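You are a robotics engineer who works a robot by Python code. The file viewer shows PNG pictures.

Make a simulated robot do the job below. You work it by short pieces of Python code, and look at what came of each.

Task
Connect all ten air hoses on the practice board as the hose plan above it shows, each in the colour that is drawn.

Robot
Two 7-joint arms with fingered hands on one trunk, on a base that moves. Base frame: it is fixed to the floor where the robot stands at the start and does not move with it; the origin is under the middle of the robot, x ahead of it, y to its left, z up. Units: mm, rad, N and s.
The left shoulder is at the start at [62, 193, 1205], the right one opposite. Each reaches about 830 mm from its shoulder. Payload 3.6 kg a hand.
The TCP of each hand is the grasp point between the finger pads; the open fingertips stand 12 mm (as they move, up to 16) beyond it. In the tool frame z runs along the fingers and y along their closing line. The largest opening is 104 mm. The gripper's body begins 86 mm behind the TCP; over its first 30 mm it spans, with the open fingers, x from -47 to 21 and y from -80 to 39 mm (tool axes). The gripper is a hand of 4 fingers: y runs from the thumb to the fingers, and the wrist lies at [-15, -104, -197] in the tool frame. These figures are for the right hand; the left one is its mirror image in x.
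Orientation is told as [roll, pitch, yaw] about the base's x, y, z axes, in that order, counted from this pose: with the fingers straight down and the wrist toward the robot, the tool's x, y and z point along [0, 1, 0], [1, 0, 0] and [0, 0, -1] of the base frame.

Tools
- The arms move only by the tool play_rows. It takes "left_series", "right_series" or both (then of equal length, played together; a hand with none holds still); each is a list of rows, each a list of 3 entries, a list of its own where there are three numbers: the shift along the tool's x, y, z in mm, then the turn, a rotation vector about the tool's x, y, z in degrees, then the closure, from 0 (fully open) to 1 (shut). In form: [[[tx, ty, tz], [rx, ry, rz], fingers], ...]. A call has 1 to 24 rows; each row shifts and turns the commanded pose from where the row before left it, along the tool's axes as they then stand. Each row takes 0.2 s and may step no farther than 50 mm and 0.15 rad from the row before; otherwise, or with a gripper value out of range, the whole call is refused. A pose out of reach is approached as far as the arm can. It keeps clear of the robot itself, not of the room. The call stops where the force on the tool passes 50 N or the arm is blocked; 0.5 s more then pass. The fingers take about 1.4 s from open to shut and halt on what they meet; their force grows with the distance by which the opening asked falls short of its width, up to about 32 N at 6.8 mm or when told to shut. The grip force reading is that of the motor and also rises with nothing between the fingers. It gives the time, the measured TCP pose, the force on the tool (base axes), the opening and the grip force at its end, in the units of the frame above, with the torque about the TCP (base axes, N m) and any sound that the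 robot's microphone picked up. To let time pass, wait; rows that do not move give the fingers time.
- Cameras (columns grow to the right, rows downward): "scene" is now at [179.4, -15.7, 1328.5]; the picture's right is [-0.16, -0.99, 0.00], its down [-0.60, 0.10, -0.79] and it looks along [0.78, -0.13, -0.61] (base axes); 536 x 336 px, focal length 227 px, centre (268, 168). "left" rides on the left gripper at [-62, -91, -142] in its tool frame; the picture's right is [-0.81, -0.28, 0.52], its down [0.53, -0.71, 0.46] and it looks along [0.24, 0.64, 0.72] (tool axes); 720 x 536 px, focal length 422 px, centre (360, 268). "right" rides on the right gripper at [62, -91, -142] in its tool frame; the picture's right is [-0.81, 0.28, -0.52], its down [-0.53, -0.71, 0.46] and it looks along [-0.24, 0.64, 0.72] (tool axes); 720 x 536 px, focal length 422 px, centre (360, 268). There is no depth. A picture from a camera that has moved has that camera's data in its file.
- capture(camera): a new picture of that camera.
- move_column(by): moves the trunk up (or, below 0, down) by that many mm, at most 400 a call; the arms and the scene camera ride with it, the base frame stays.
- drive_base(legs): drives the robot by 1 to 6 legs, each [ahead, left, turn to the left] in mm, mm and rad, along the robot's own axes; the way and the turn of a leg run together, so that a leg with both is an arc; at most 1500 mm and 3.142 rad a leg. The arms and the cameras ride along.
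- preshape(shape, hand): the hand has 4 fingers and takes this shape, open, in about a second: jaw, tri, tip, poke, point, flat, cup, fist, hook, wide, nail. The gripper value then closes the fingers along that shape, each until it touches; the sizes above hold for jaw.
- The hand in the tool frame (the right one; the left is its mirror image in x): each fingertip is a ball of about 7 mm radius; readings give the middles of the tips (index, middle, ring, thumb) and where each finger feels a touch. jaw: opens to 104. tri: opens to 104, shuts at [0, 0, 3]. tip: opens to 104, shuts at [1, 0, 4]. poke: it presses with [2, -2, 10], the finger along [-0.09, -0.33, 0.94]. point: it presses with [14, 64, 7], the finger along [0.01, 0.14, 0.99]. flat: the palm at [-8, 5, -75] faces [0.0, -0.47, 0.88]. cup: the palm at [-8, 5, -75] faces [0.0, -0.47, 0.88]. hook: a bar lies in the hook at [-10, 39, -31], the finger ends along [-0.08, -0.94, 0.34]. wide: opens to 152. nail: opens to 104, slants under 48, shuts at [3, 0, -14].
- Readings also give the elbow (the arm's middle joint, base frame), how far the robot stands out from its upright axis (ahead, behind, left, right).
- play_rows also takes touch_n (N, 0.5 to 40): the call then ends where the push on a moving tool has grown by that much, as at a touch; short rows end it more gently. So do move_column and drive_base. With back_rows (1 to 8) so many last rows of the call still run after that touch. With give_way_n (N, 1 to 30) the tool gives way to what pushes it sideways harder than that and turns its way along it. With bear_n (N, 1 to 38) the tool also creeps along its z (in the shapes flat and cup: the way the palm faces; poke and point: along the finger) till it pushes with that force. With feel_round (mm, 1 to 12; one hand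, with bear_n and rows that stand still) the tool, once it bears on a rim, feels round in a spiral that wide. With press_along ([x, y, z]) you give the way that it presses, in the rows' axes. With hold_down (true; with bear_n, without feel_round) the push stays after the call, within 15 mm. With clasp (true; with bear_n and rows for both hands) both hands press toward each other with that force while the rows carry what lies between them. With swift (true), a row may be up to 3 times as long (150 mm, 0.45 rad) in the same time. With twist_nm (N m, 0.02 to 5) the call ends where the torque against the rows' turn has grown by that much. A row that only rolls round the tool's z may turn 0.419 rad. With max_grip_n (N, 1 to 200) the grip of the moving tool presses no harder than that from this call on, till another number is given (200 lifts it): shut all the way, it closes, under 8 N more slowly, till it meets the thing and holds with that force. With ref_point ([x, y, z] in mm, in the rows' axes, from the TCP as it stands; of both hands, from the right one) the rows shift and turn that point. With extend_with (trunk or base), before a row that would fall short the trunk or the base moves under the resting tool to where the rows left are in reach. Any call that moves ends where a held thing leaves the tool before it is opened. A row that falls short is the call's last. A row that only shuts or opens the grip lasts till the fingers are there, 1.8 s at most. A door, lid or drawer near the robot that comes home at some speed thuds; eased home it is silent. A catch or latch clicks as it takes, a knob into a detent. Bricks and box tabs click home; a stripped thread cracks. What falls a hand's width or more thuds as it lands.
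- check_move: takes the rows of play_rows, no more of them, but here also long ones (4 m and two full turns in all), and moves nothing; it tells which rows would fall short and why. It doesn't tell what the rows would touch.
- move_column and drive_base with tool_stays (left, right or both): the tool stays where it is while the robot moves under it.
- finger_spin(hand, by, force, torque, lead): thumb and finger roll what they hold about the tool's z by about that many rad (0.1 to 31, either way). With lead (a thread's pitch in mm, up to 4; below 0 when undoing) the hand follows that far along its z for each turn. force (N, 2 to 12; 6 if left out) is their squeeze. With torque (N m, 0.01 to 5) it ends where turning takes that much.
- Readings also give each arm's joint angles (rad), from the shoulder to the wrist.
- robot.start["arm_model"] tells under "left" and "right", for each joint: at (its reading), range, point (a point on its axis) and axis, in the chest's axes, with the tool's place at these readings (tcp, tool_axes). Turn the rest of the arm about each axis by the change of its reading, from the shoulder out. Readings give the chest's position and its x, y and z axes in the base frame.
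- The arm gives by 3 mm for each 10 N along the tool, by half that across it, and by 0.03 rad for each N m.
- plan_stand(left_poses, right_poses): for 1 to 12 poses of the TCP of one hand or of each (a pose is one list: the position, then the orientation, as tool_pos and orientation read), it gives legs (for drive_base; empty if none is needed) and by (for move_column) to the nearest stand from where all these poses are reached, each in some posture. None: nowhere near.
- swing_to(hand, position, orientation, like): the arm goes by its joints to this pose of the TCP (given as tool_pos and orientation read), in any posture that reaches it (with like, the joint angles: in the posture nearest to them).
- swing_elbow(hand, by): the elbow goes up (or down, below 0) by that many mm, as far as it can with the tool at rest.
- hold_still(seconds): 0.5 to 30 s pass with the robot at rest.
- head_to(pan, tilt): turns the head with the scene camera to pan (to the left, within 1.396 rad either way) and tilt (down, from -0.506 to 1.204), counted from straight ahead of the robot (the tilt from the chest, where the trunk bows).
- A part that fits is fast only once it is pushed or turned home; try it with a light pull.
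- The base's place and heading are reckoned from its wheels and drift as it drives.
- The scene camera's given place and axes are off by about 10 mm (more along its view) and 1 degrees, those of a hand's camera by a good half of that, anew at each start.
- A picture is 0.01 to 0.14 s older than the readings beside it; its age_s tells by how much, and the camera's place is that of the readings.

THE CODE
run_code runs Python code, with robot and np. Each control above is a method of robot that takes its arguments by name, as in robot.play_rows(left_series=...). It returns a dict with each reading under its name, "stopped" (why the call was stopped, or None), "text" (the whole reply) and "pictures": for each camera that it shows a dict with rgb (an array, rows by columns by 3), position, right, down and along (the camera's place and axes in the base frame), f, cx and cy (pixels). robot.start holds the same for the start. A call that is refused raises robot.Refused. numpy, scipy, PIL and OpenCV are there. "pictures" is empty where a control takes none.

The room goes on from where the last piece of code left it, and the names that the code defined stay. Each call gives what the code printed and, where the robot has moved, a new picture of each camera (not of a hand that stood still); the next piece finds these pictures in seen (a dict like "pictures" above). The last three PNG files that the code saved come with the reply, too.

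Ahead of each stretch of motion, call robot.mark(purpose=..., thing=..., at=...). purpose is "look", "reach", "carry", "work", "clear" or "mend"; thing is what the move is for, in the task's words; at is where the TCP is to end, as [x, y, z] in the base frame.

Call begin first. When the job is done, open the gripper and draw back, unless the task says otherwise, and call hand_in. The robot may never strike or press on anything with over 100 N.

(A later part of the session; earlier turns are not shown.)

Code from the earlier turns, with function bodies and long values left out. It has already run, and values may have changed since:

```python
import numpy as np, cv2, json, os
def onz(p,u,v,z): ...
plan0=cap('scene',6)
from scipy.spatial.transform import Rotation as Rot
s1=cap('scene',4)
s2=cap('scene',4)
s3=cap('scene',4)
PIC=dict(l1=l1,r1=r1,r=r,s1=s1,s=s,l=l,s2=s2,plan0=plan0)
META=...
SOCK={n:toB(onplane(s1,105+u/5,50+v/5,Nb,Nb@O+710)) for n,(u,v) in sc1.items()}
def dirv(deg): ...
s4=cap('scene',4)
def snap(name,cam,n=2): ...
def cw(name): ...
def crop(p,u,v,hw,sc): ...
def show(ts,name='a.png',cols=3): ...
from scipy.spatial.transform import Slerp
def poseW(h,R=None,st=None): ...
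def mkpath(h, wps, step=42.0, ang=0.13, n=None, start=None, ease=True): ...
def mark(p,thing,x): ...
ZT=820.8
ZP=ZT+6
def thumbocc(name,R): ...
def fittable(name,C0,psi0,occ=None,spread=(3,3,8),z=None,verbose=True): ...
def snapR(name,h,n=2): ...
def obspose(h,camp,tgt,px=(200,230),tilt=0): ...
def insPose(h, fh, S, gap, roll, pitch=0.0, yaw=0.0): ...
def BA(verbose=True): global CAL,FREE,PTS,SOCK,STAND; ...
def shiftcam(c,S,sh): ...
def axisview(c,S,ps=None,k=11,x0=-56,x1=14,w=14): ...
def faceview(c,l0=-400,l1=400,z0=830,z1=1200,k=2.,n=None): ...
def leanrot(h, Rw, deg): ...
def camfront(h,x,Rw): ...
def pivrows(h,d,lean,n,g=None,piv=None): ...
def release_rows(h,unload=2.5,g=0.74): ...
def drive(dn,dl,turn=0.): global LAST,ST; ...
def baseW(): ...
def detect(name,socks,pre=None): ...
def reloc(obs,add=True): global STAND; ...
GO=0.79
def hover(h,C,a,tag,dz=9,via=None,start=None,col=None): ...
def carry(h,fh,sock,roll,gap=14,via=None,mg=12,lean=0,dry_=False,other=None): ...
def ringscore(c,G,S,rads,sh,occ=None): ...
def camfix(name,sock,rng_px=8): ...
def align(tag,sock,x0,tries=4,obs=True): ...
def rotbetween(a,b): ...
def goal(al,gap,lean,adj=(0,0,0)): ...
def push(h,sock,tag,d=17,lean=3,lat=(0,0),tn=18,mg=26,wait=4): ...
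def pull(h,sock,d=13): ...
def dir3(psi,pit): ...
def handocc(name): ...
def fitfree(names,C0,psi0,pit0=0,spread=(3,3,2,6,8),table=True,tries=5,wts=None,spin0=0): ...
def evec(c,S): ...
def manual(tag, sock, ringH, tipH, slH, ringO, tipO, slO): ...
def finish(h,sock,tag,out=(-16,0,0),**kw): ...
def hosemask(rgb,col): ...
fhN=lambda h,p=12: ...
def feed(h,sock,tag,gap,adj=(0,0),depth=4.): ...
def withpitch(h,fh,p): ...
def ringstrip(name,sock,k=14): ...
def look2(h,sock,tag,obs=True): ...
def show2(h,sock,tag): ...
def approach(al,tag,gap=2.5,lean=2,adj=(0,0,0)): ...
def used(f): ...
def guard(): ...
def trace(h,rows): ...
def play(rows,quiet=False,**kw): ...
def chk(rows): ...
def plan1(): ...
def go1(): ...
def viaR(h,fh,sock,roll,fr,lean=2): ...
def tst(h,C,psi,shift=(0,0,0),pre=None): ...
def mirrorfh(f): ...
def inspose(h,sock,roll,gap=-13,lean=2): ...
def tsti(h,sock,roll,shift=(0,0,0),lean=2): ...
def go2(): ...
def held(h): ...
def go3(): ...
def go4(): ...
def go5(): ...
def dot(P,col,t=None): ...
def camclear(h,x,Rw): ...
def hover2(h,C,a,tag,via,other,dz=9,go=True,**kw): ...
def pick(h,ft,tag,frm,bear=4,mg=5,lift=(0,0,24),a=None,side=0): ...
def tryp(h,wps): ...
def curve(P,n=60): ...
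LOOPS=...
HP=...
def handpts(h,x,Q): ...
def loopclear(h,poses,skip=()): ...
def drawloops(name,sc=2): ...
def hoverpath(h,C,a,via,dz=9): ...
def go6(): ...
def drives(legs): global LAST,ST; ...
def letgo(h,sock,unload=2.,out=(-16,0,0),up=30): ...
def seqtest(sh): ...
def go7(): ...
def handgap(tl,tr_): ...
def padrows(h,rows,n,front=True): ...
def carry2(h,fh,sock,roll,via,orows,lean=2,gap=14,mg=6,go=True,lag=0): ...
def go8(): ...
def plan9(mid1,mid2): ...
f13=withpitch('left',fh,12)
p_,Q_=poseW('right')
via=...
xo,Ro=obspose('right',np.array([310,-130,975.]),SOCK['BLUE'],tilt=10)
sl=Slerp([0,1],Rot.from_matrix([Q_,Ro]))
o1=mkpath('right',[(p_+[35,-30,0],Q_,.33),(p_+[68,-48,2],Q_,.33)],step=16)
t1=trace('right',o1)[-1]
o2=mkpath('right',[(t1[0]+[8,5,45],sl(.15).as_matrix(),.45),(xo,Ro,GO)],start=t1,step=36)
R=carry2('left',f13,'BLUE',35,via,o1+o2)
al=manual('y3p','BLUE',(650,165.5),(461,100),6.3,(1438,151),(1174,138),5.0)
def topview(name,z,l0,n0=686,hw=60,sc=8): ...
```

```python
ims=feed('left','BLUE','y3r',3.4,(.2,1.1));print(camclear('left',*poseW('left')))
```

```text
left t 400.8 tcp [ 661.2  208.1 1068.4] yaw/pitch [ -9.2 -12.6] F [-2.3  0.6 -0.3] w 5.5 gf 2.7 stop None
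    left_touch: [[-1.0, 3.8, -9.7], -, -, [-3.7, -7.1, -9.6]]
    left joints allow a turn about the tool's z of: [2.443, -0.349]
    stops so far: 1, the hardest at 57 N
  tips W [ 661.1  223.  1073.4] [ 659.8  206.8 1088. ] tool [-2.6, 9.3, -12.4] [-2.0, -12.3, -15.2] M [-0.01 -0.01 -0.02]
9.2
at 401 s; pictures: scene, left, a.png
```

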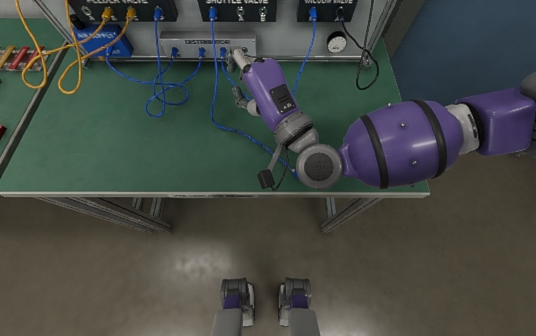

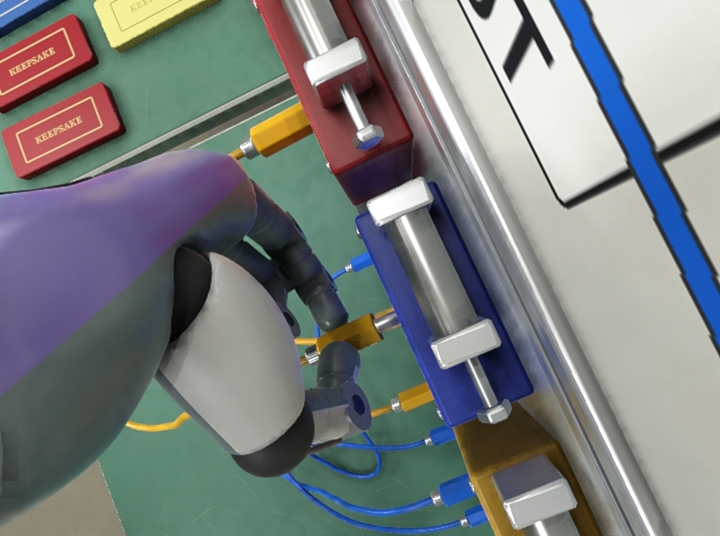

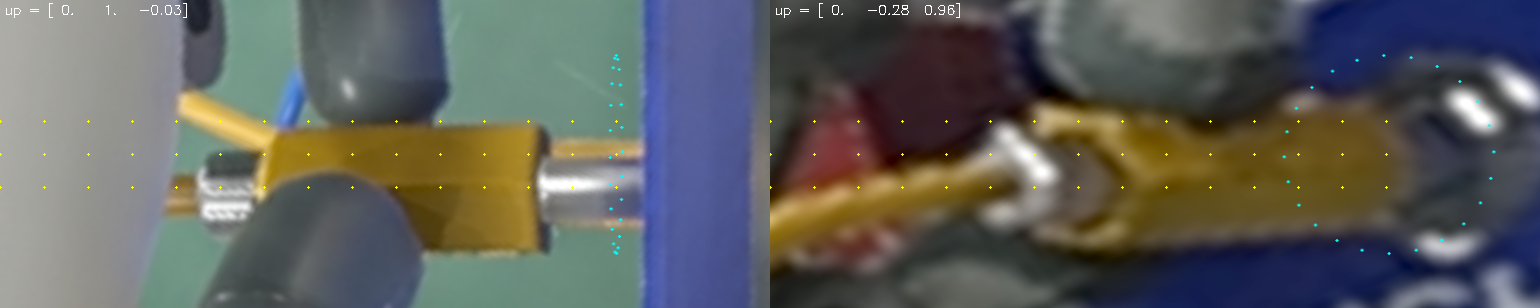

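```python
w=finish('left','BLUE','y3s',out=(-30,0,0),lat=(.5,1.2),lean=4.5)
if w is not None:
    rows={'left':mkpath('left',[w])};print([camclear('left',*t) for t in trace('left',rows['left'])])
    play(rows);snap('s28','scene',8);snapR('l39','left',3);snapR('r24','right',3)
    show([crop(cw('s28'),275,140,76,5)],'b.png')
```

```text
left t 404.8 tcp [ 674.4  208.5 1070. ] yaw/pitch [-6.6 -9.4] F [-14.3  -2.5  -1.9] w 3.6 gf 25.9 stop None
    left_touch: [[-1.7, 4.3, -8.9], -, -, [-2.1, -7.8, -9.3]]
    left joints allow a turn about the tool's z of: [2.443, -0.349]
    heard: snap
    stops so far: 1, the hardest at 57 N
  tips W [ 674.6  223.8 1076.5] [ 671.4  206.8 1088.4] tool [-4.2, 8.8, -13.5] [-1.1, -11.9, -14.4] M [ 0.   -0.09  0.04]
left t 406.1 tcp [ 671.2  208.5 1069.2] yaw/pitch [-7.  -9.2] F [ 8.2 -0.1 -0.4] w 3.5 gf 25.7 stop None
    left_touch: [[-4.8, 3.3, -9.4], -, -, [-6.5, -8.5, -9.1]]
    left joints allow a turn about the tool's z of: [2.618, -0.349]
    stops so far: 1, the hardest at 57 N
  hand moved [-3.2  0.  -0.8]
[34.1]
left t 407.9 tcp [ 647.8  225.2 1093.2] yaw/pitch [-7.1 -9. ] F [-0.3 -0.3  0. ] w 25.0 gf 0.0 stop None
    left joints allow a turn about the tool's z of: [2.618, -0.524]
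    stops so far: 1, the hardest at 57 N
at 408 s; pictures: scene, left, a.png, b.png
```

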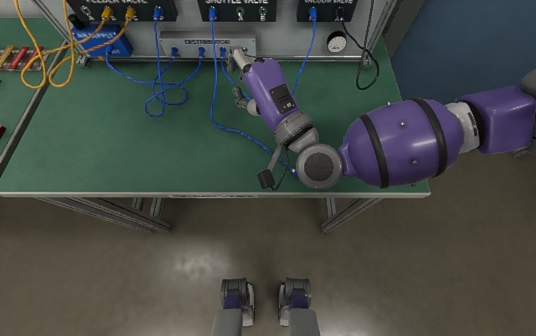

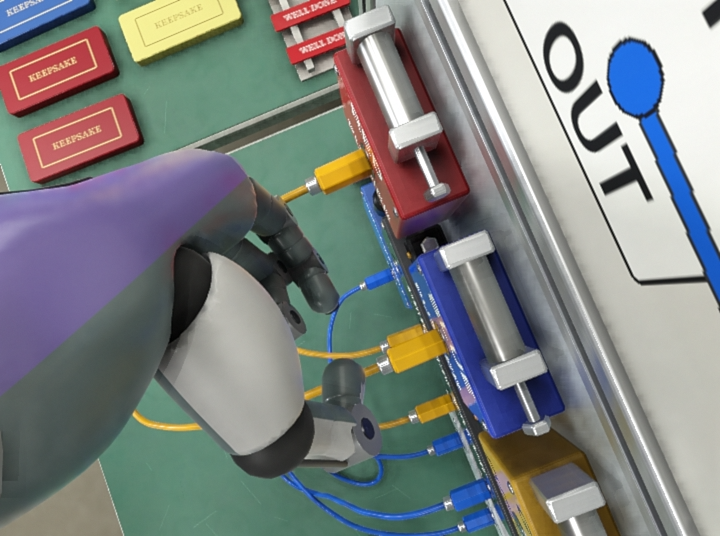

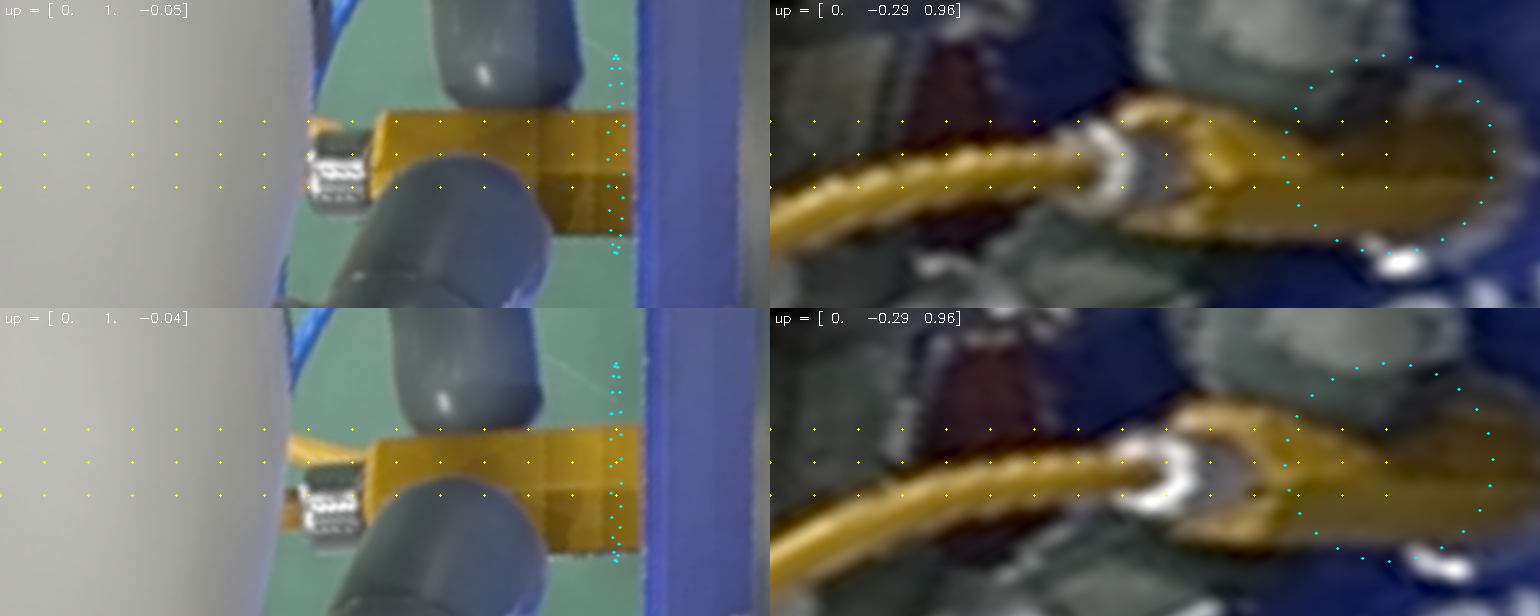

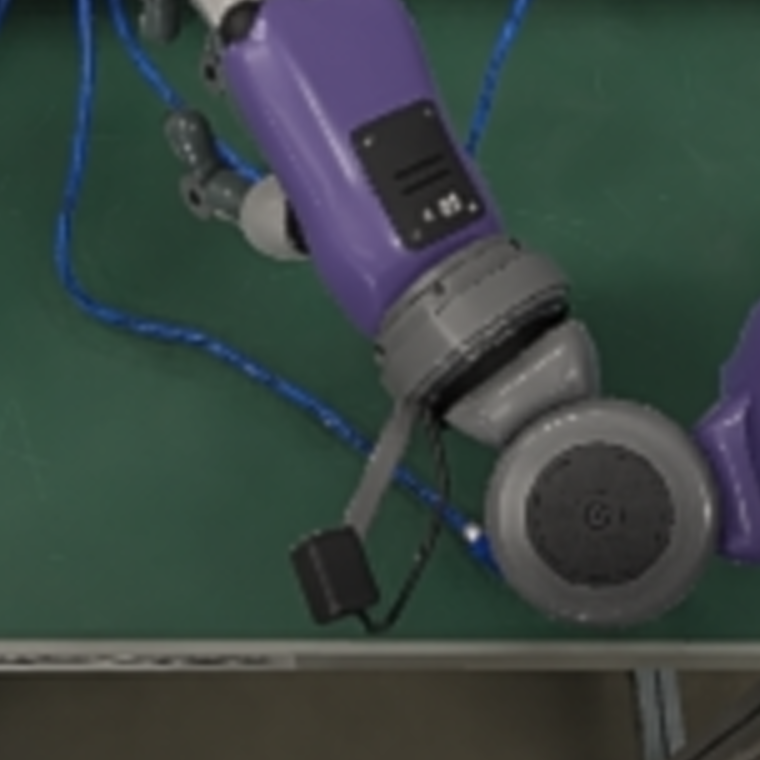

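```python
c=cw('s28');Pn=onz(c,275-76+473/5,140-76+533/5,ZP);Pt=onz(c,275-76+400/5,140-76+472/5,ZT+4);psi_=np.degrees(np.arctan2(*(Pn-Pt)[[1,0]]));C1=Pn+dirv(psi_)*14.7;print(Pn,psi_,C1)
LOOPS['Y2']=curve([(686,159,980),(656,159,980),(600,170,975),(545,200,968),(500,215,960),(475,200,962),(495,190,995),(560,200,1050),(610,212,1074),(656,215,1080),(686,215,1080)])
LOOPS['B4']=curve([(686,-21,980),(656,-21,980),(600,-22,962),(545,-22,925),(495,-22,880),(466,-25,850),(460,-55,830),(440,-105,824),(400,-155,824),(362,-195,827)])
def low_obs(cam,tilt):
    xo,Ro=obspose('right',np.array(cam,float),SOCK['d3'],tilt=tilt);p,Q=poseW('right');sl=Slerp([0,1],Rot.from_matrix([Q,Ro]))
    b=mkpath('right',[((435,-220,935),sl(.6).as_matrix(),GO),(xo,Ro,GO)],step=36);tr_=trace('right',b)
    print(cam,tilt,xo.round(0),'lowest',(handpts('right',xo,Ro)[:,2]-HP[:,3])[:17].min().round(),{k:v for k,v in loopclear('right',tr_).items() if v[0]<50},robot.check_move(right_series=b)['text'][:100].split('\n')[0]);return b
b=low_obs((270,-395,890),-5);b=low_obs((270,-395,890),5);b=low_obs((290,-420,890),0)
```

```text
[ 368.65 -199.94  826.8 ] -134.99275400378738 [ 358.25 -210.34  826.8 ]
(270, -395, 890) -5 [ 446. -361.  889.] lowest 854.0 {'K1': (20, 6)} every row is in reach
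(270, -395, 890) 5 [ 446. -361.  876.] lowest 841.0 {'K1': (21, 6)} every row is in reach
(290, -420, 890) 0 [ 464. -375.  883.] lowest 848.0 {'K1': (17, 6)} every row is in reach
at 408 s; pictures: scene
```

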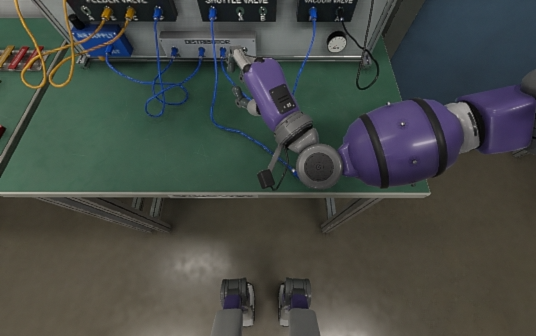

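```python
b=low_obs((280,-410,888),0)
via=[((600,175,1125),.06),((490,-20,1050),.45),((385,-170,915),.9)]
a=mkpath('left',hoverpath('left',C1,dirv(-135),via),step=38)
rows={'left':a,'right':padrows('right',b,len(a),False)}
print(len(a),handgap(trace('left',a),trace('right',rows['right'])),{k:v for k,v in loopclear('left',trace('left',a)).items() if v[0]<50})
if 'every row' in chk(rows):
    mark('reach','second plug of the last blue hose',C1);R=play(rows);snapR('b7A','left');snapR('r25','right')
    ft=fittable('b7A',C1,-135,thumbocc('b7A',R),spread=(4,4,6));show([ft['img']])
```

```text
(280, -410, 888) 0 [ 455. -370.  881.] lowest 846.0 {'K1': (20, 6)} every row is in reach
21 [329, 340, 344, 344, 342, 340, 340, 341, 347, 341, 321, 300, 276, 252, 228, 204, 182, 158, 135, 128, 132] {'Y1': (32, 0), 'Y2': (24, 0), 'B4': (6, 20)}
check: every row is in reach
left fingertips at the last pose, as now bent (base frame): [[467.0, -227.0, 837.0], [491.0, -202.0, 863.0], [510.0, -198.0, 862.0], [467.0, -187.0, 838.0]]
right fingertips at the last pose, as now bent (base frame): [[418.0, -385.0, 904.0], [377.0, -390.0, 905.0], [366.0, -404.0, 907.0], [395.0, -382.0, 875.0]]
  left ends at [ 360. -210.  824.] max n tcp 635 cam 667 min z 824
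  right ends at [ 455. -370.  881.] max n tcp 473 cam 298 min z 881
left t 412.6 tcp [ 362.7 -210.7  822.7] yaw/pitch [-134.8    0.1] F [ 0.5 -0.7 -0.2] w 21.8 gf 0.1 stop None
    left joints allow a turn about the tool's z of: [0.349, -2.443]
    right joints allow a turn about the tool's z of: [3.316, -1.222]
    stops so far: 1, the hardest at 57 N
right t 412.6 tcp [ 456.  -371.9  882.2] yaw/pitch [ 99.9 -15.7] F [-0.  -0.8 -0.4] w 22.2 gf 0.1 stop None
    left joints allow a turn about the tool's z of: [0.349, -2.443]
    right joints allow a turn about the tool's z of: [3.316, -1.222]
    stops so far: 1, the hardest at 57 N
b7A plug [ 359.2 -211.4  826.8] psi -135.3 spin 2 score [-660, -660, -660, -659, -601]
at 413 s; pictures: scene, right, left, a.png
```

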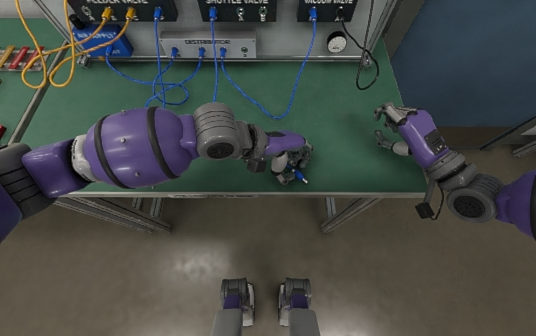

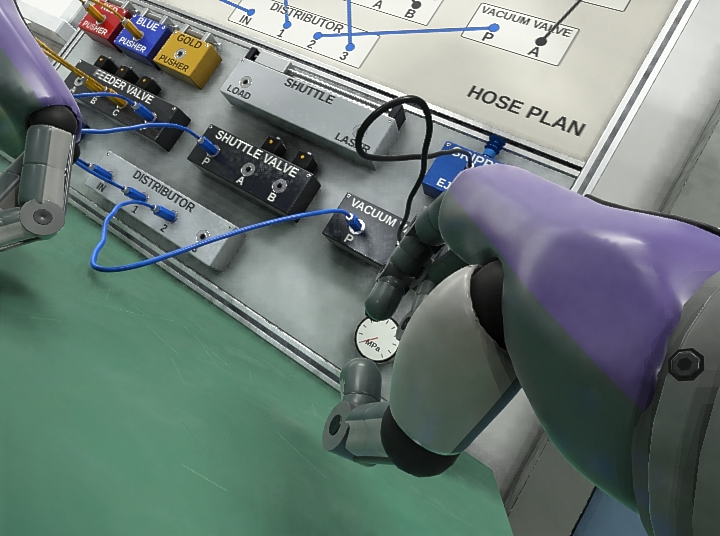

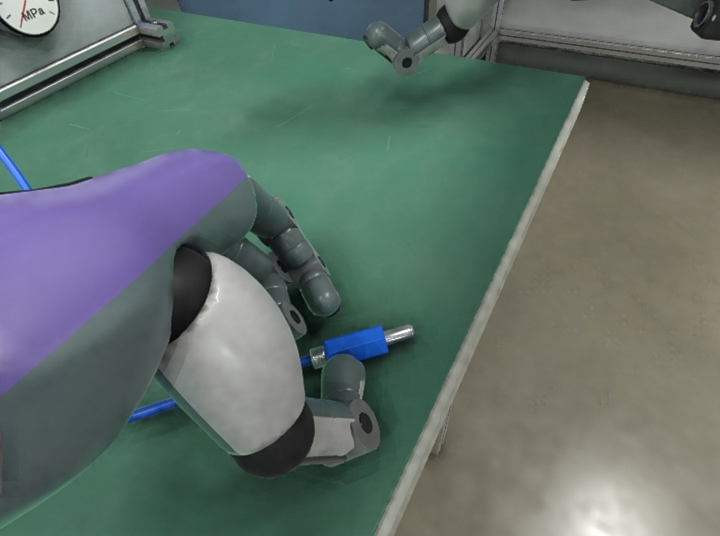

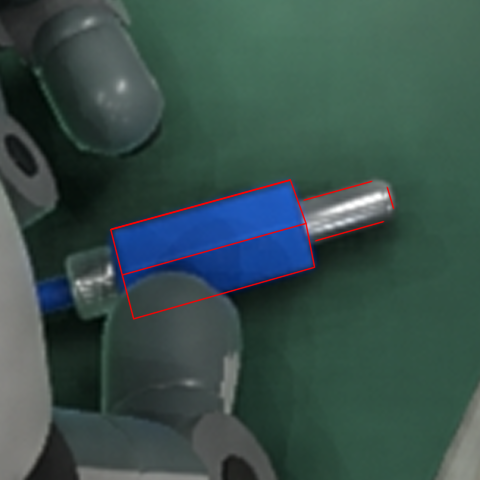

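```python
fh=pick('left',ft,'b7','b7A')
f13=withpitch('left',fh,8);p_,Q_=poseW('right');orows=mkpath('right',[(p_+[0,22,5],Q_,GO)],step=10)
via=[((410,-200,895),.3),((505,-140,915),.72),((570,-100,900),.95)]
if held('left'): carry2('left',f13,'d3',10,via,orows,lean=f13['x'][4]-6,go=False)
```

```text
left t 414.9 tcp [ 359.3 -210.2  814.8] yaw/pitch [-135.3    0.1] F [ 0.6 -0.1  5.3] w 10.1 gf 4.4 stop None
    left_touch: [[0.0, 8.6, -9.8], -, -, [-0.8, -12.2, -9.2]]
    left joints allow a turn about the tool's z of: [0.349, -2.443]
    stops so far: 1, the hardest at 57 N
  tips W [ 370.2 -215.1  828.2] [ 353.  -197.6  830. ] tool [-2.5, 11.1, -13.9] [-3.2, -13.4, -15.5] M [0.03 0.01 0.02]
left t 415.9 tcp [ 359.2 -209.6  836. ] yaw/pitch [-135.3    0.1] F [-0.3  0.1  0.6] w 8.0 gf 2.8 stop None
    left_touch: [[-3.4, 5.0, -9.9], -, -, [-3.4, -7.3, -9.9]]
    left joints allow a turn about the tool's z of: [3.316, -2.443]
    stops so far: 1, the hardest at 57 N
  tips W [ 368.6 -214.5  850. ] [ 354.4 -197.1  851.3] tool [-3.8, 10.1, -13.9] [-2.5, -12.3, -16.0] M [-0.01  0.01 -0.01]
along,left,up,yaw,pitch,spin [ 6.4 -0.4 -3.4 -1.5  0.1  4.3]
along,left,up,yaw,pitch,spin [ 6.1 -0.4 -4.8  0.2  8.5  4.1]
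gap [131, 131, 132, 136, 141, 146, 151, 157, 163, 167, 167, 167, 168, 171, 174, 179, 184, 191, 200, 209, 204, 199, 192, 192, 195]
left {'Y1': (239, 24), 'B2': (50, 24), 'B1': (99, 23), 'B3': (1, 23), 'Y2': (188, 24), 'K1': (114, 22), 'B4': (5, 22)}
right {'Y1': (577, 24), 'B2': (407, 24), 'B1': (416, 24), 'B3': (157, 24), 'Y2': (525, 24), 'K1': (46, 24), 'B4': (176, 24)}
cam clear at home -3.0
check: every row is in reach
left fingertips at the last pose, as now bent (base frame): [[762.0, -297.0, 886.0], [738.0, -284.0, 920.0], [723.0, -273.0, 921.0], [745.0, -312.0, 891.0]]
right fingertips at the last pose, as now bent (base frame): [[433.0, -369.0, 911.0], [392.0, -374.0, 911.0], [381.0, -388.0, 913.0], [410.0, -366.0, 881.0]]
  left ends at [644. -82. 872.] max n tcp 644 cam 662 min z 842
  right ends at [ 456. -350.  887.] max n tcp 456 cam 277 min z 882
at 416 s; pictures: scene, left, a.png
```

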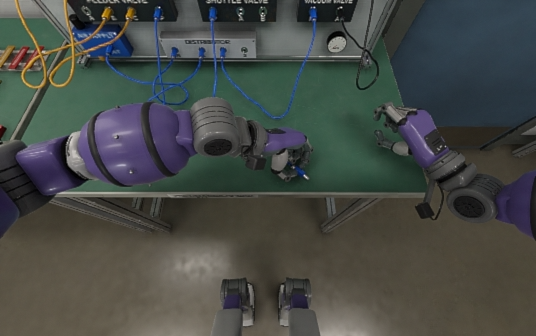

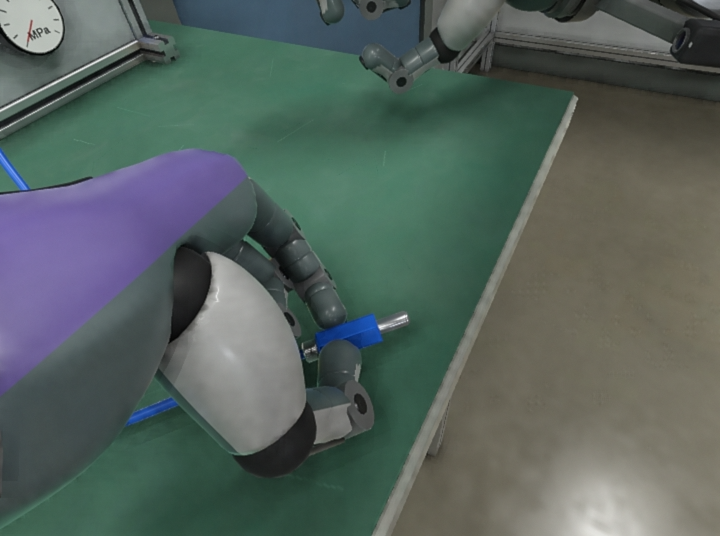

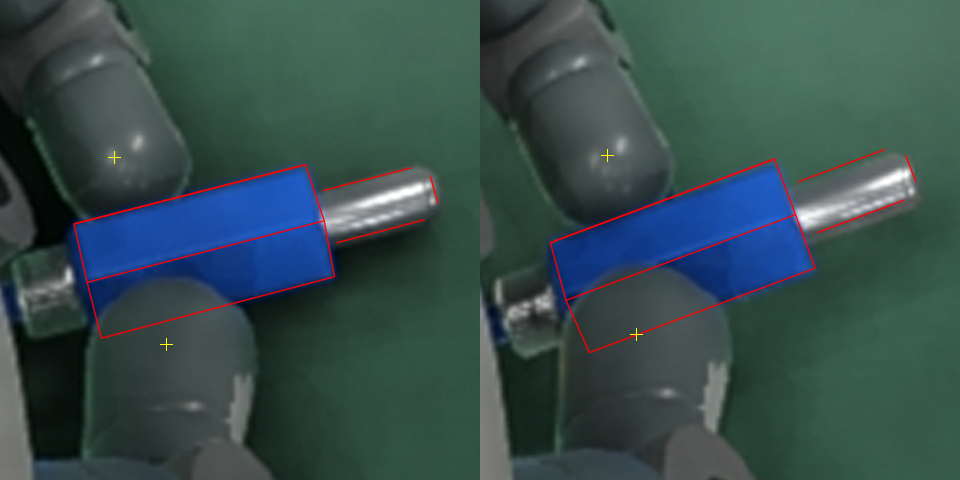

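```python
for r in (-4,0,4,8,12): print('roll',r,[camclear('left',*inspose('left','d3',r,lean=L)) for L in (-6,-3,0,3,6)])
f13=withpitch('left',fh,10)
R=carry2('left',f13,'d3',10,via,orows,lean=4)
if R is not None: show2('left','d3','b7p')
```

```text
roll -4 [-0.2, 2.2, 5.0, 7.6, 12.5]
roll 0 [-5.6, -3.7, -1.8, 0.1, 9.1]
roll 4 [-10.6, -8.9, -7.5, -0.2, 8.5]
roll 8 [-16.1, -13.5, -8.9, -0.5, 7.7]
roll 12 [-19.5, -18.0, -9.0, -0.8, 7.3]
gap [131, 131, 132, 136, 141, 146, 151, 157, 163, 167, 167, 167, 168, 171, 174, 179, 184, 191, 200, 209, 204, 199, 192, 191, 195]
left {'Y1': (239, 24), 'B2': (50, 24), 'B1': (99, 23), 'B3': (1, 23), 'Y2': (188, 24), 'K1': (114, 22), 'B4': (5, 22)}
right {'Y1': (577, 24), 'B2': (407, 24), 'B1': (416, 24), 'B3': (157, 24), 'Y2': (525, 24), 'K1': (46, 24), 'B4': (176, 24)}
cam clear at home -3.1
check: every row is in reach
left fingertips at the last pose, as now bent (base frame): [[762.0, -297.0, 885.0], [738.0, -284.0, 919.0], [723.0, -273.0, 920.0], [745.0, -312.0, 891.0]]
right fingertips at the last pose, as now bent (base frame): [[433.0, -369.0, 911.0], [392.0, -374.0, 911.0], [381.0, -388.0, 913.0], [410.0, -366.0, 881.0]]
  left ends at [644. -82. 871.] max n tcp 644 cam 662 min z 842
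  right ends at [ 456. -350.  887.] max n tcp 456 cam 277 min z 882
left t 421.8 tcp [643.6 -81.7 873.6] yaw/pitch [-0.8 -5.7] F [-0.7  0.   0. ] w 6.6 gf 3.3 stop None
    left_touch: [[-0.4, 3.9, -8.5], -, -, [-1.5, -6.7, -10.1]]
    left joints allow a turn about the tool's z of: [4.363, -1.047]
    right joints allow a turn about the tool's z of: [3.316, -1.222]
    stops so far: 1, the hardest at 57 N
right t 421.8 tcp [ 455.3 -349.   886. ] yaw/pitch [ 99.9 -15.7] F [-0.4  0.1  0.6] w 22.2 gf 0.0 stop None
    left joints allow a turn about the tool's z of: [4.363, -1.047]
    right joints allow a turn about the tool's z of: [3.316, -1.222]
    stops so far: 1, the hardest at 57 N
  tips W [642.2 -69.7 886.5] [641.2 -91.8 890.4] tool [-4.4, 9.5, -14.3] [-3.3, -12.9, -14.5] M [0.   0.01 0.02]
at 422 s; pictures: scene, right, left, c.png
```

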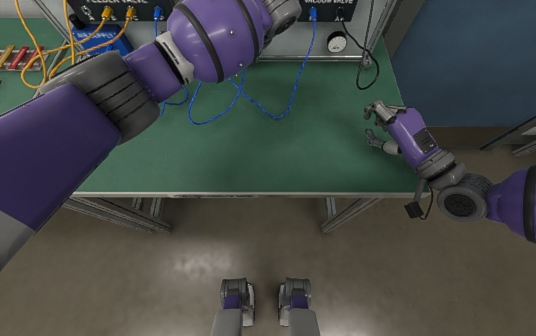

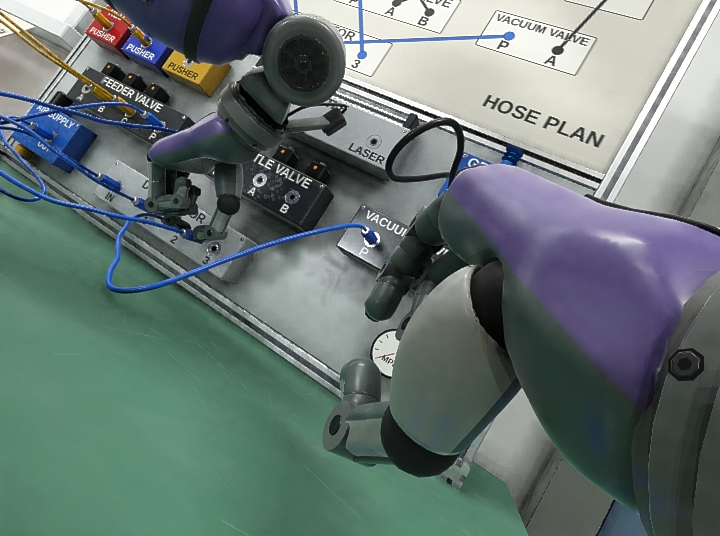

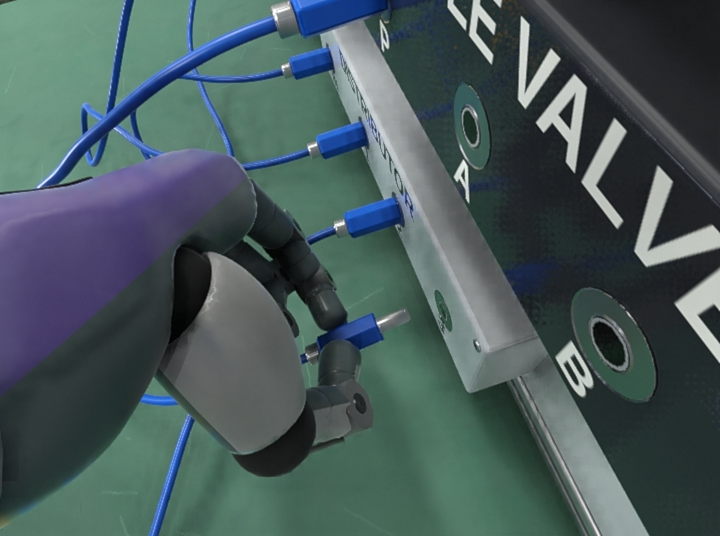

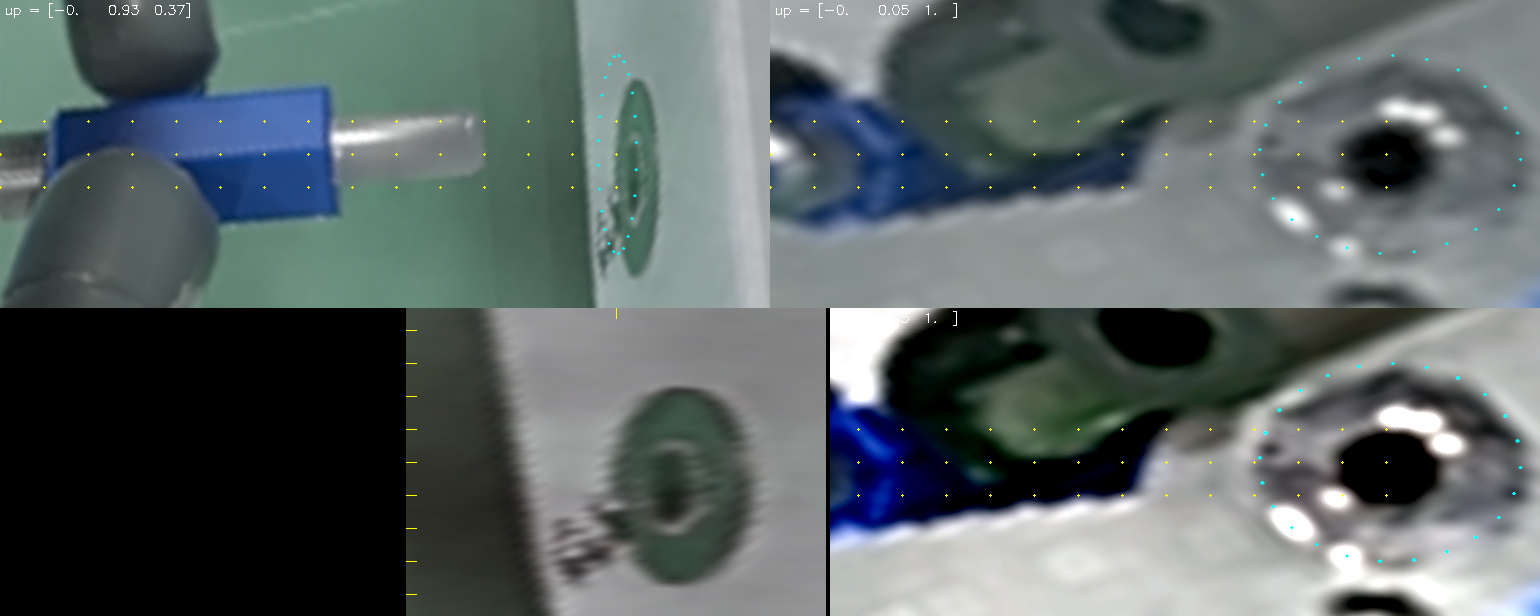

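```python
al=manual('b7p','d3',(637,177.5),(484,143),4.3,(1390,160),(1225,112),7.3)
for L in (4,5,6,7,8,10,11):
    xA,RA=goal(al,2.5,L);print(L,[camclear('left',xA+[d,0,0],RA) for d in (0,5.5,15.5)])
```

```text
tip-S [-13.9   1.7   4.3] gap by observer 15.0 yaw,pitch [1.8 7.2] in hand yaw,pitch [ 0.2 13.1]
4 [4.8, -0.7, -10.6]
5 [7.6, 2.1, -7.7]
6 [10.3, 4.8, -5.0]
7 [13.1, 7.6, -2.1]
8 [15.9, 10.4, 0.4]
10 [21.4, 15.9, 5.9]
11 [24.2, 18.7, 8.7]
at 422 s; pictures: none, as the robot has not moved
```

```python
approach(al,'b7q',gap=2.5,lean=6.3);print(camclear('left',*poseW('left')))
```

```text
cam front at home (np.float64(690.3), array([-153., 1057.]))
check: every row is in reach
left fingertips at the last pose, as now bent (base frame): [[768.0, -305.0, 881.0], [746.0, -292.0, 917.0], [731.0, -281.0, 918.0], [753.0, -321.0, 886.0]]
  left ends at [655. -83. 870.] max n tcp 655 cam 676 min z 870
left t 422.9 tcp [655.  -82.1 870.5] yaw/pitch [-1.7 -6.5] F [ 0.8 -0.5 -0.5] w 6.5 gf 2.9 stop None
    left_touch: [[0.4, 3.9, -8.8], -, -, [-1.4, -5.9, -11.0]]
    left joints allow a turn about the tool's z of: [3.84, -0.698]
    stops so far: 1, the hardest at 57 N
[1.52, 0.065, -1.175, 1.033, 0.419, -1.752, 2.517]
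11.1
at 423 s; pictures: scene, left, c.png
```

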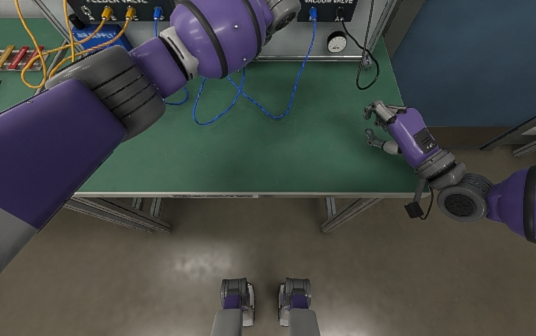

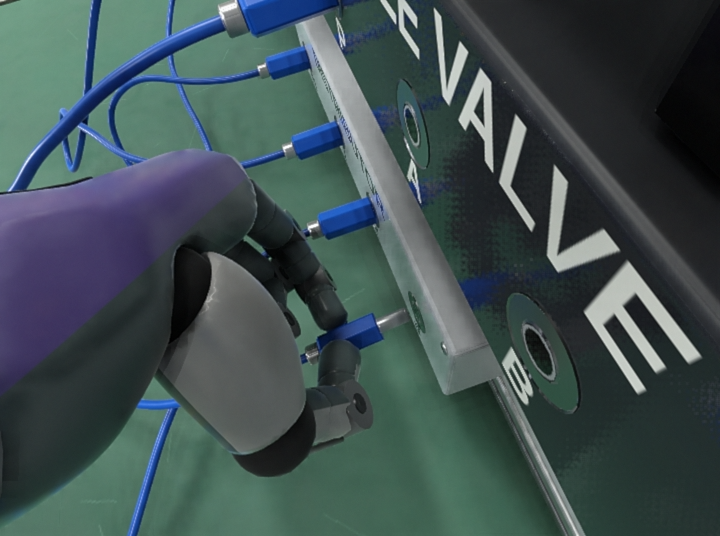

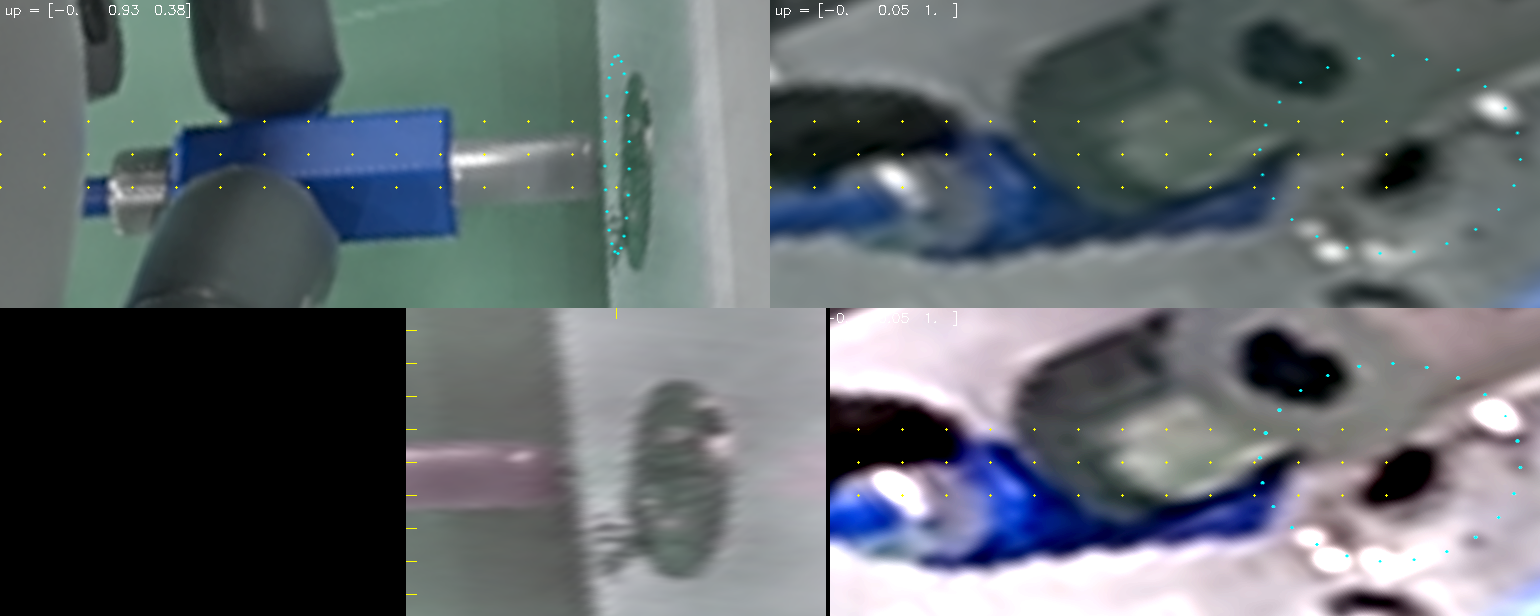

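```python
ims=feed('left','d3','b7r',3.1,(-.15,-.65),depth=3.7);print(camclear('left',*poseW('left')))
```

```text
left t 424.4 tcp [661.4 -83.5 868.7] yaw/pitch [-1.7 -6.4] F [-0.9 -0.1 -1. ] w 6.5 gf 3.4 stop None
    left_touch: [[-0.7, 3.8, -8.8], -, -, [-2.0, -7.7, -9.8]]
    left joints allow a turn about the tool's z of: [3.84, -0.524]
    stops so far: 1, the hardest at 57 N
  tips W [660.3 -72.7 881.1] [659.1 -93.5 885.5] tool [-4.0, 8.3, -13.6] [-3.3, -12.9, -14.5] M [ 0.01  0.01 -0.02]
5.0
at 425 s; pictures: scene, left, a.png
```

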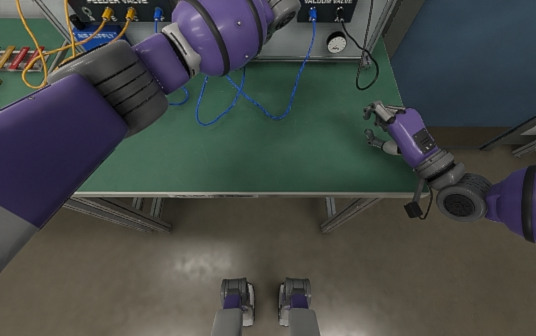

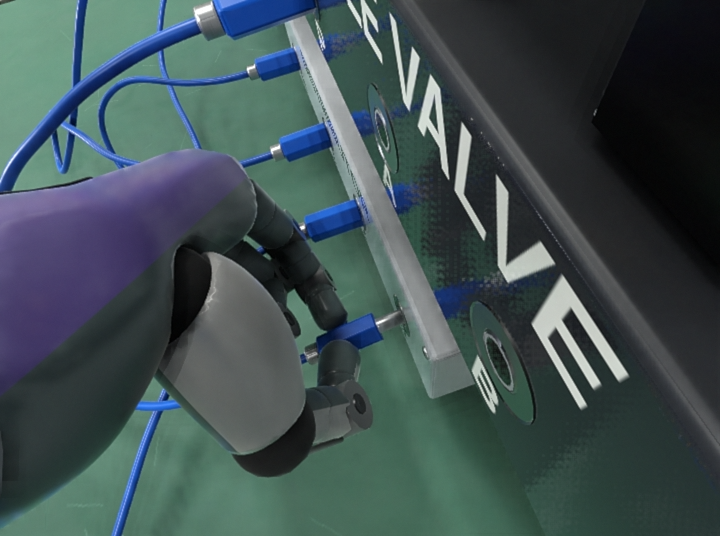

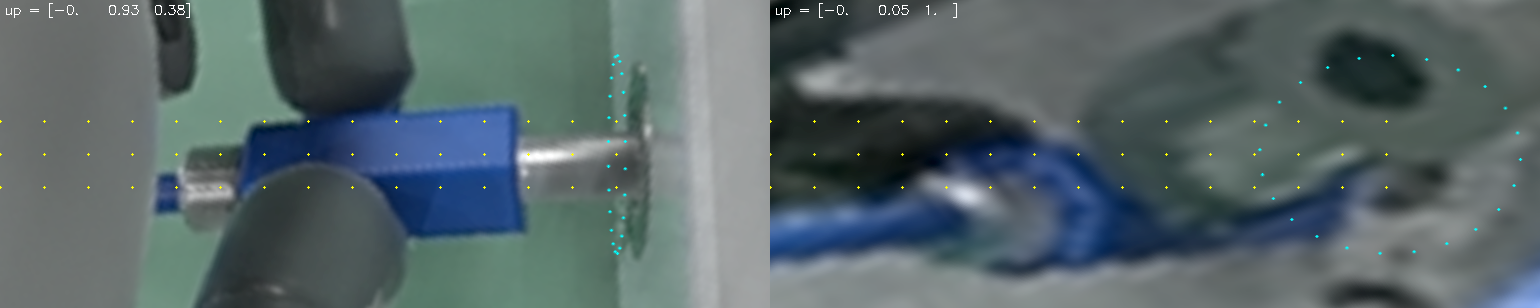

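```python
R=play({'left':pivrows('left',[1.0,.5,2.6],1.5,3)},touch_n=4);ims=look2('left','d3','b7t');print(camclear('left',*poseW('left')));show(ims,'b.png',cols=2)
RELG=0.785
w=finish('left','d3','b7s',out=(-36,0,0),lat=(.1,.6),lean=3.2)
if w is not None:
    rows={'left':mkpath('left',[w])};print([camclear('left',*t) for t in trace('left',rows['left'])])
    play(rows);snap('s29','scene',6);snapR('l40','left',3);snapR('r26','right',3)
```

```text
left t 425.6 tcp [663.  -81.9 871.5] yaw/pitch [-1.4 -5.1] F [-0.8  0.3  0.1] w 6.5 gf 2.9 stop None
    left_touch: [[-4.0, 4.4, -8.3], -, -, [-3.2, -8.3, -9.8]]
    left joints allow a turn about the tool's z of: [3.84, -0.698]
    stops so far: 1, the hardest at 57 N
7.3
left t 429.4 tcp [676.5 -82.  871.3] yaw/pitch [-0.8 -2.6] F [-17.2   0.6  -0.9] w 5.0 gf 26.0 stop None
    left_touch: [[-4.4, 3.8, -9.5], -, -, [-2.5, -7.8, -9.4]]
    left joints allow a turn about the tool's z of: [3.84, -0.524]
    heard: snap
    stops so far: 1, the hardest at 57 N
  tips W [674.1 -71.4 882. ] [670.2 -91.6 886.4] tool [-3.1, 8.6, -12.3] [0.0, -12.1, -14.6] M [-0.01 -0.08 -0.02]
left t 430.7 tcp [671.8 -83.6 871.1] yaw/pitch [-1.  -2.2] F [ 8.5 -3.6 -4.3] w 3.6 gf 26.3 stop None
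    left_touch: [[-6.6, 4.7, -8.5], -, -, [-6.8, -8.3, -8.8]]
    left joints allow a turn about the tool's z of: [4.014, -0.698]
    stops so far: 1, the hardest at 57 N
  hand moved [-4.7 -1.6 -0.2]
[24.0, 39.8]
left t 432.6 tcp [639.  -77.6 901. ] yaw/pitch [-0.8 -2.1] F [-0.8  0.6  0.2] w 22.3 gf 0.0 stop None
    left joints allow a turn about the tool's z of: [6.283, -1.222]
    stops so far: 1, the hardest at 57 N
at 433 s; pictures: scene, left, b.png, a.png
```

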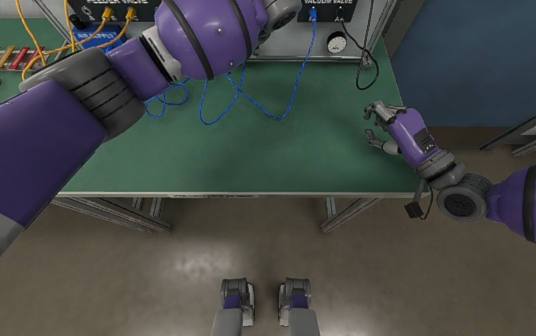

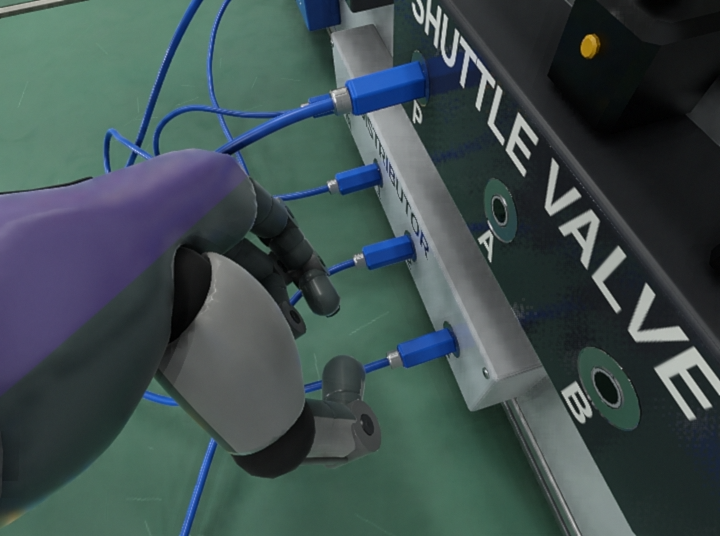

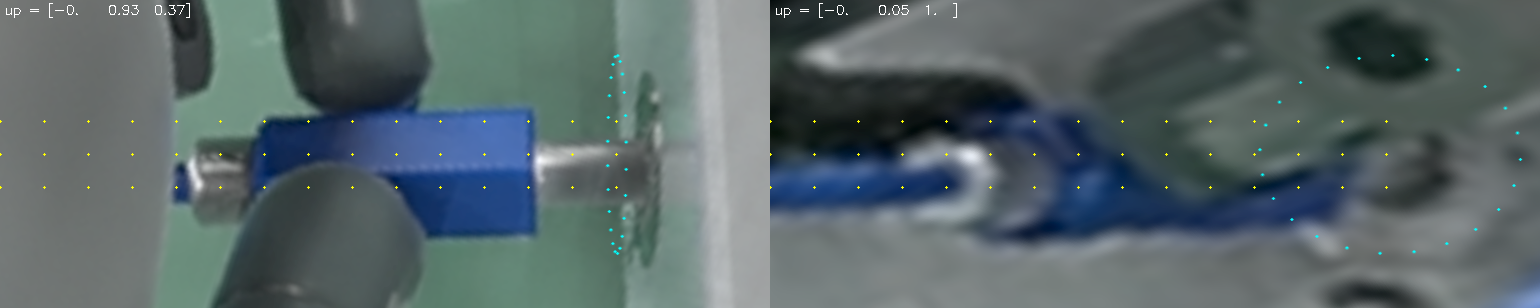

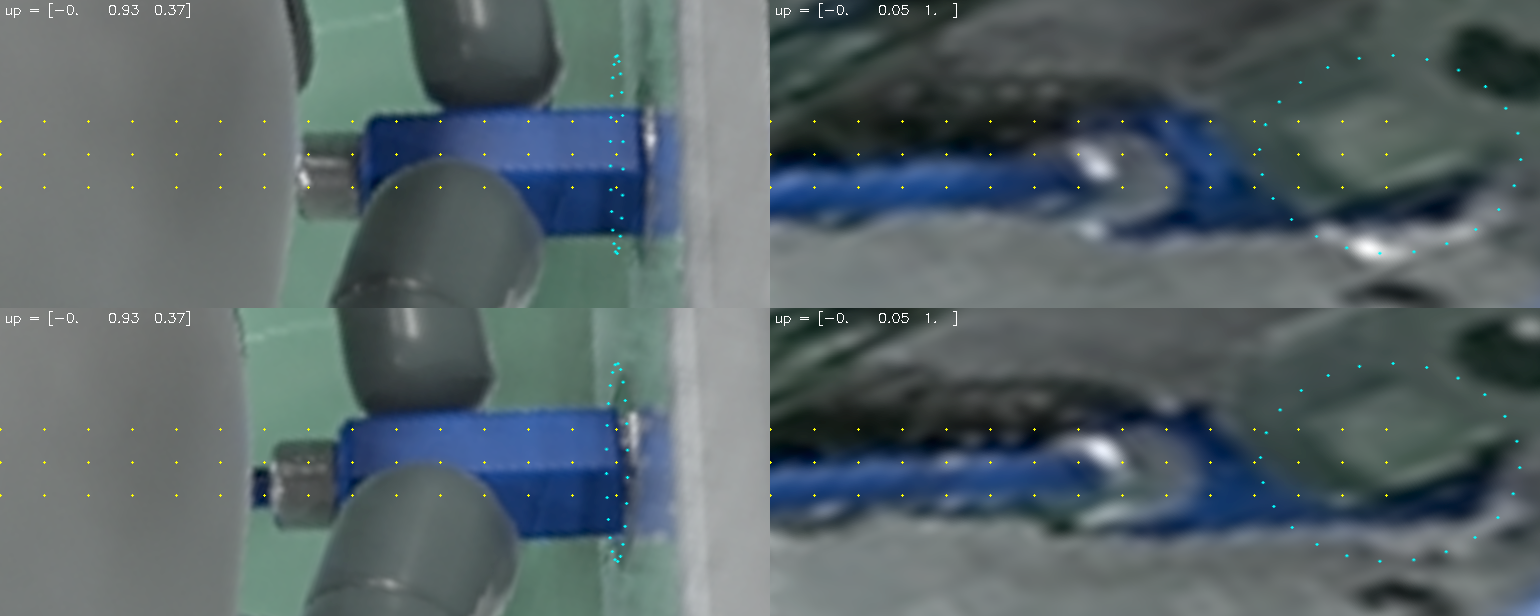

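```python
L_=[]
for k,p in PIC.items():
    if META[k][0]=='scene':
        c=cw(k);a=c['along'];print(k,c['position'].round(0),'az',round(np.degrees(np.arctan2(a[1],a[0]))),'el',round(np.degrees(np.arcsin(a[2]))),end=' | ')
print(); print([k for k in PIC if META[k][0]!='scene'][:60])
import os;print(os.listdir('.'))
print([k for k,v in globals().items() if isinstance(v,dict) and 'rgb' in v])
```

```text
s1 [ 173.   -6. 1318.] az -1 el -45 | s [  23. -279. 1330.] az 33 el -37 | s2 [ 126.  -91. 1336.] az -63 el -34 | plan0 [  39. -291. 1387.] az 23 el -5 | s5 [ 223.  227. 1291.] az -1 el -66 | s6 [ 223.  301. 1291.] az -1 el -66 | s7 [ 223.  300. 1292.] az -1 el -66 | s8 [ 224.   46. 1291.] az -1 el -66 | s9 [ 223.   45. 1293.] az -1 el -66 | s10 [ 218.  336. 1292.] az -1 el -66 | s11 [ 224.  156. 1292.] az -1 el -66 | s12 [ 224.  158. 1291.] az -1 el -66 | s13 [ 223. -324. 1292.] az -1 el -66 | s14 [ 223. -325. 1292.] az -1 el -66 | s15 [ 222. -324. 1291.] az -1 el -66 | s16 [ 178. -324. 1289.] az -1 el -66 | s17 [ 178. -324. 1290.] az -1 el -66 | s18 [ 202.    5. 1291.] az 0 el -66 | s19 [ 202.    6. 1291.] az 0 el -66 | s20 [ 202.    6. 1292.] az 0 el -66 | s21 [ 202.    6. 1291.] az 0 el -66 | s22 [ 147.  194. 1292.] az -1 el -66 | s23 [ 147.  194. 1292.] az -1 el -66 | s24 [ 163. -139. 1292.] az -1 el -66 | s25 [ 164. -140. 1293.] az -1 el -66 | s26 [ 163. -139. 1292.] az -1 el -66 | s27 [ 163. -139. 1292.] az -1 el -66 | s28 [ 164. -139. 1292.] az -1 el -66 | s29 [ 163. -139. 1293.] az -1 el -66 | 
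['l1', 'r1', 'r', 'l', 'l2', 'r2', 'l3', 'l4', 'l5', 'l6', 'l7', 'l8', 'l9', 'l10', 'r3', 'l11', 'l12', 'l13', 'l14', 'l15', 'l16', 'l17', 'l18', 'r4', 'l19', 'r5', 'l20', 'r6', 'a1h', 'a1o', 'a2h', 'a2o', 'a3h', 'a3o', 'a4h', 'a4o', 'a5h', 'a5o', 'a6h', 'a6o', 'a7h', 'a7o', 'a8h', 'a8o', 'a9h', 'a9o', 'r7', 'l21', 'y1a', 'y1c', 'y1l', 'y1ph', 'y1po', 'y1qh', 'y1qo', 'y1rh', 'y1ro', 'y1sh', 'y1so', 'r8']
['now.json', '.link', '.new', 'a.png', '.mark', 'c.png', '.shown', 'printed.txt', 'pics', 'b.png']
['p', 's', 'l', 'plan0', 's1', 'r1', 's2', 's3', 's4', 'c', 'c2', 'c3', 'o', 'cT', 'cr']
at 433 s; pictures: none, as the robot has not moved
```

```python
ims=[]
for k,p in (('start',robot.start['pictures']['scene']),('plan0',plan0),('s2',s2),('s3',s3),('s4',s4),('s1',s1)):
    im=cv2.resize(p['rgb'],None,fx=1.45,fy=1.45,interpolation=cv2.INTER_CUBIC);a=np.array(p['along'])
    cv2.putText(im,f"{k} az {np.degrees(np.arctan2(a[1],a[0]))+44:.0f} el {np.degrees(np.arcsin(a[2])):.0f}",(5,20),0,.6,(255,255,0),2);ims.append(im)
show(ims,'a.png',cols=2)
show([robot.start['pictures'][k]['rgb'] for k in ('left','right')],'b.png',cols=2)
```

```text
at 433 s; pictures: a.png, b.png
```

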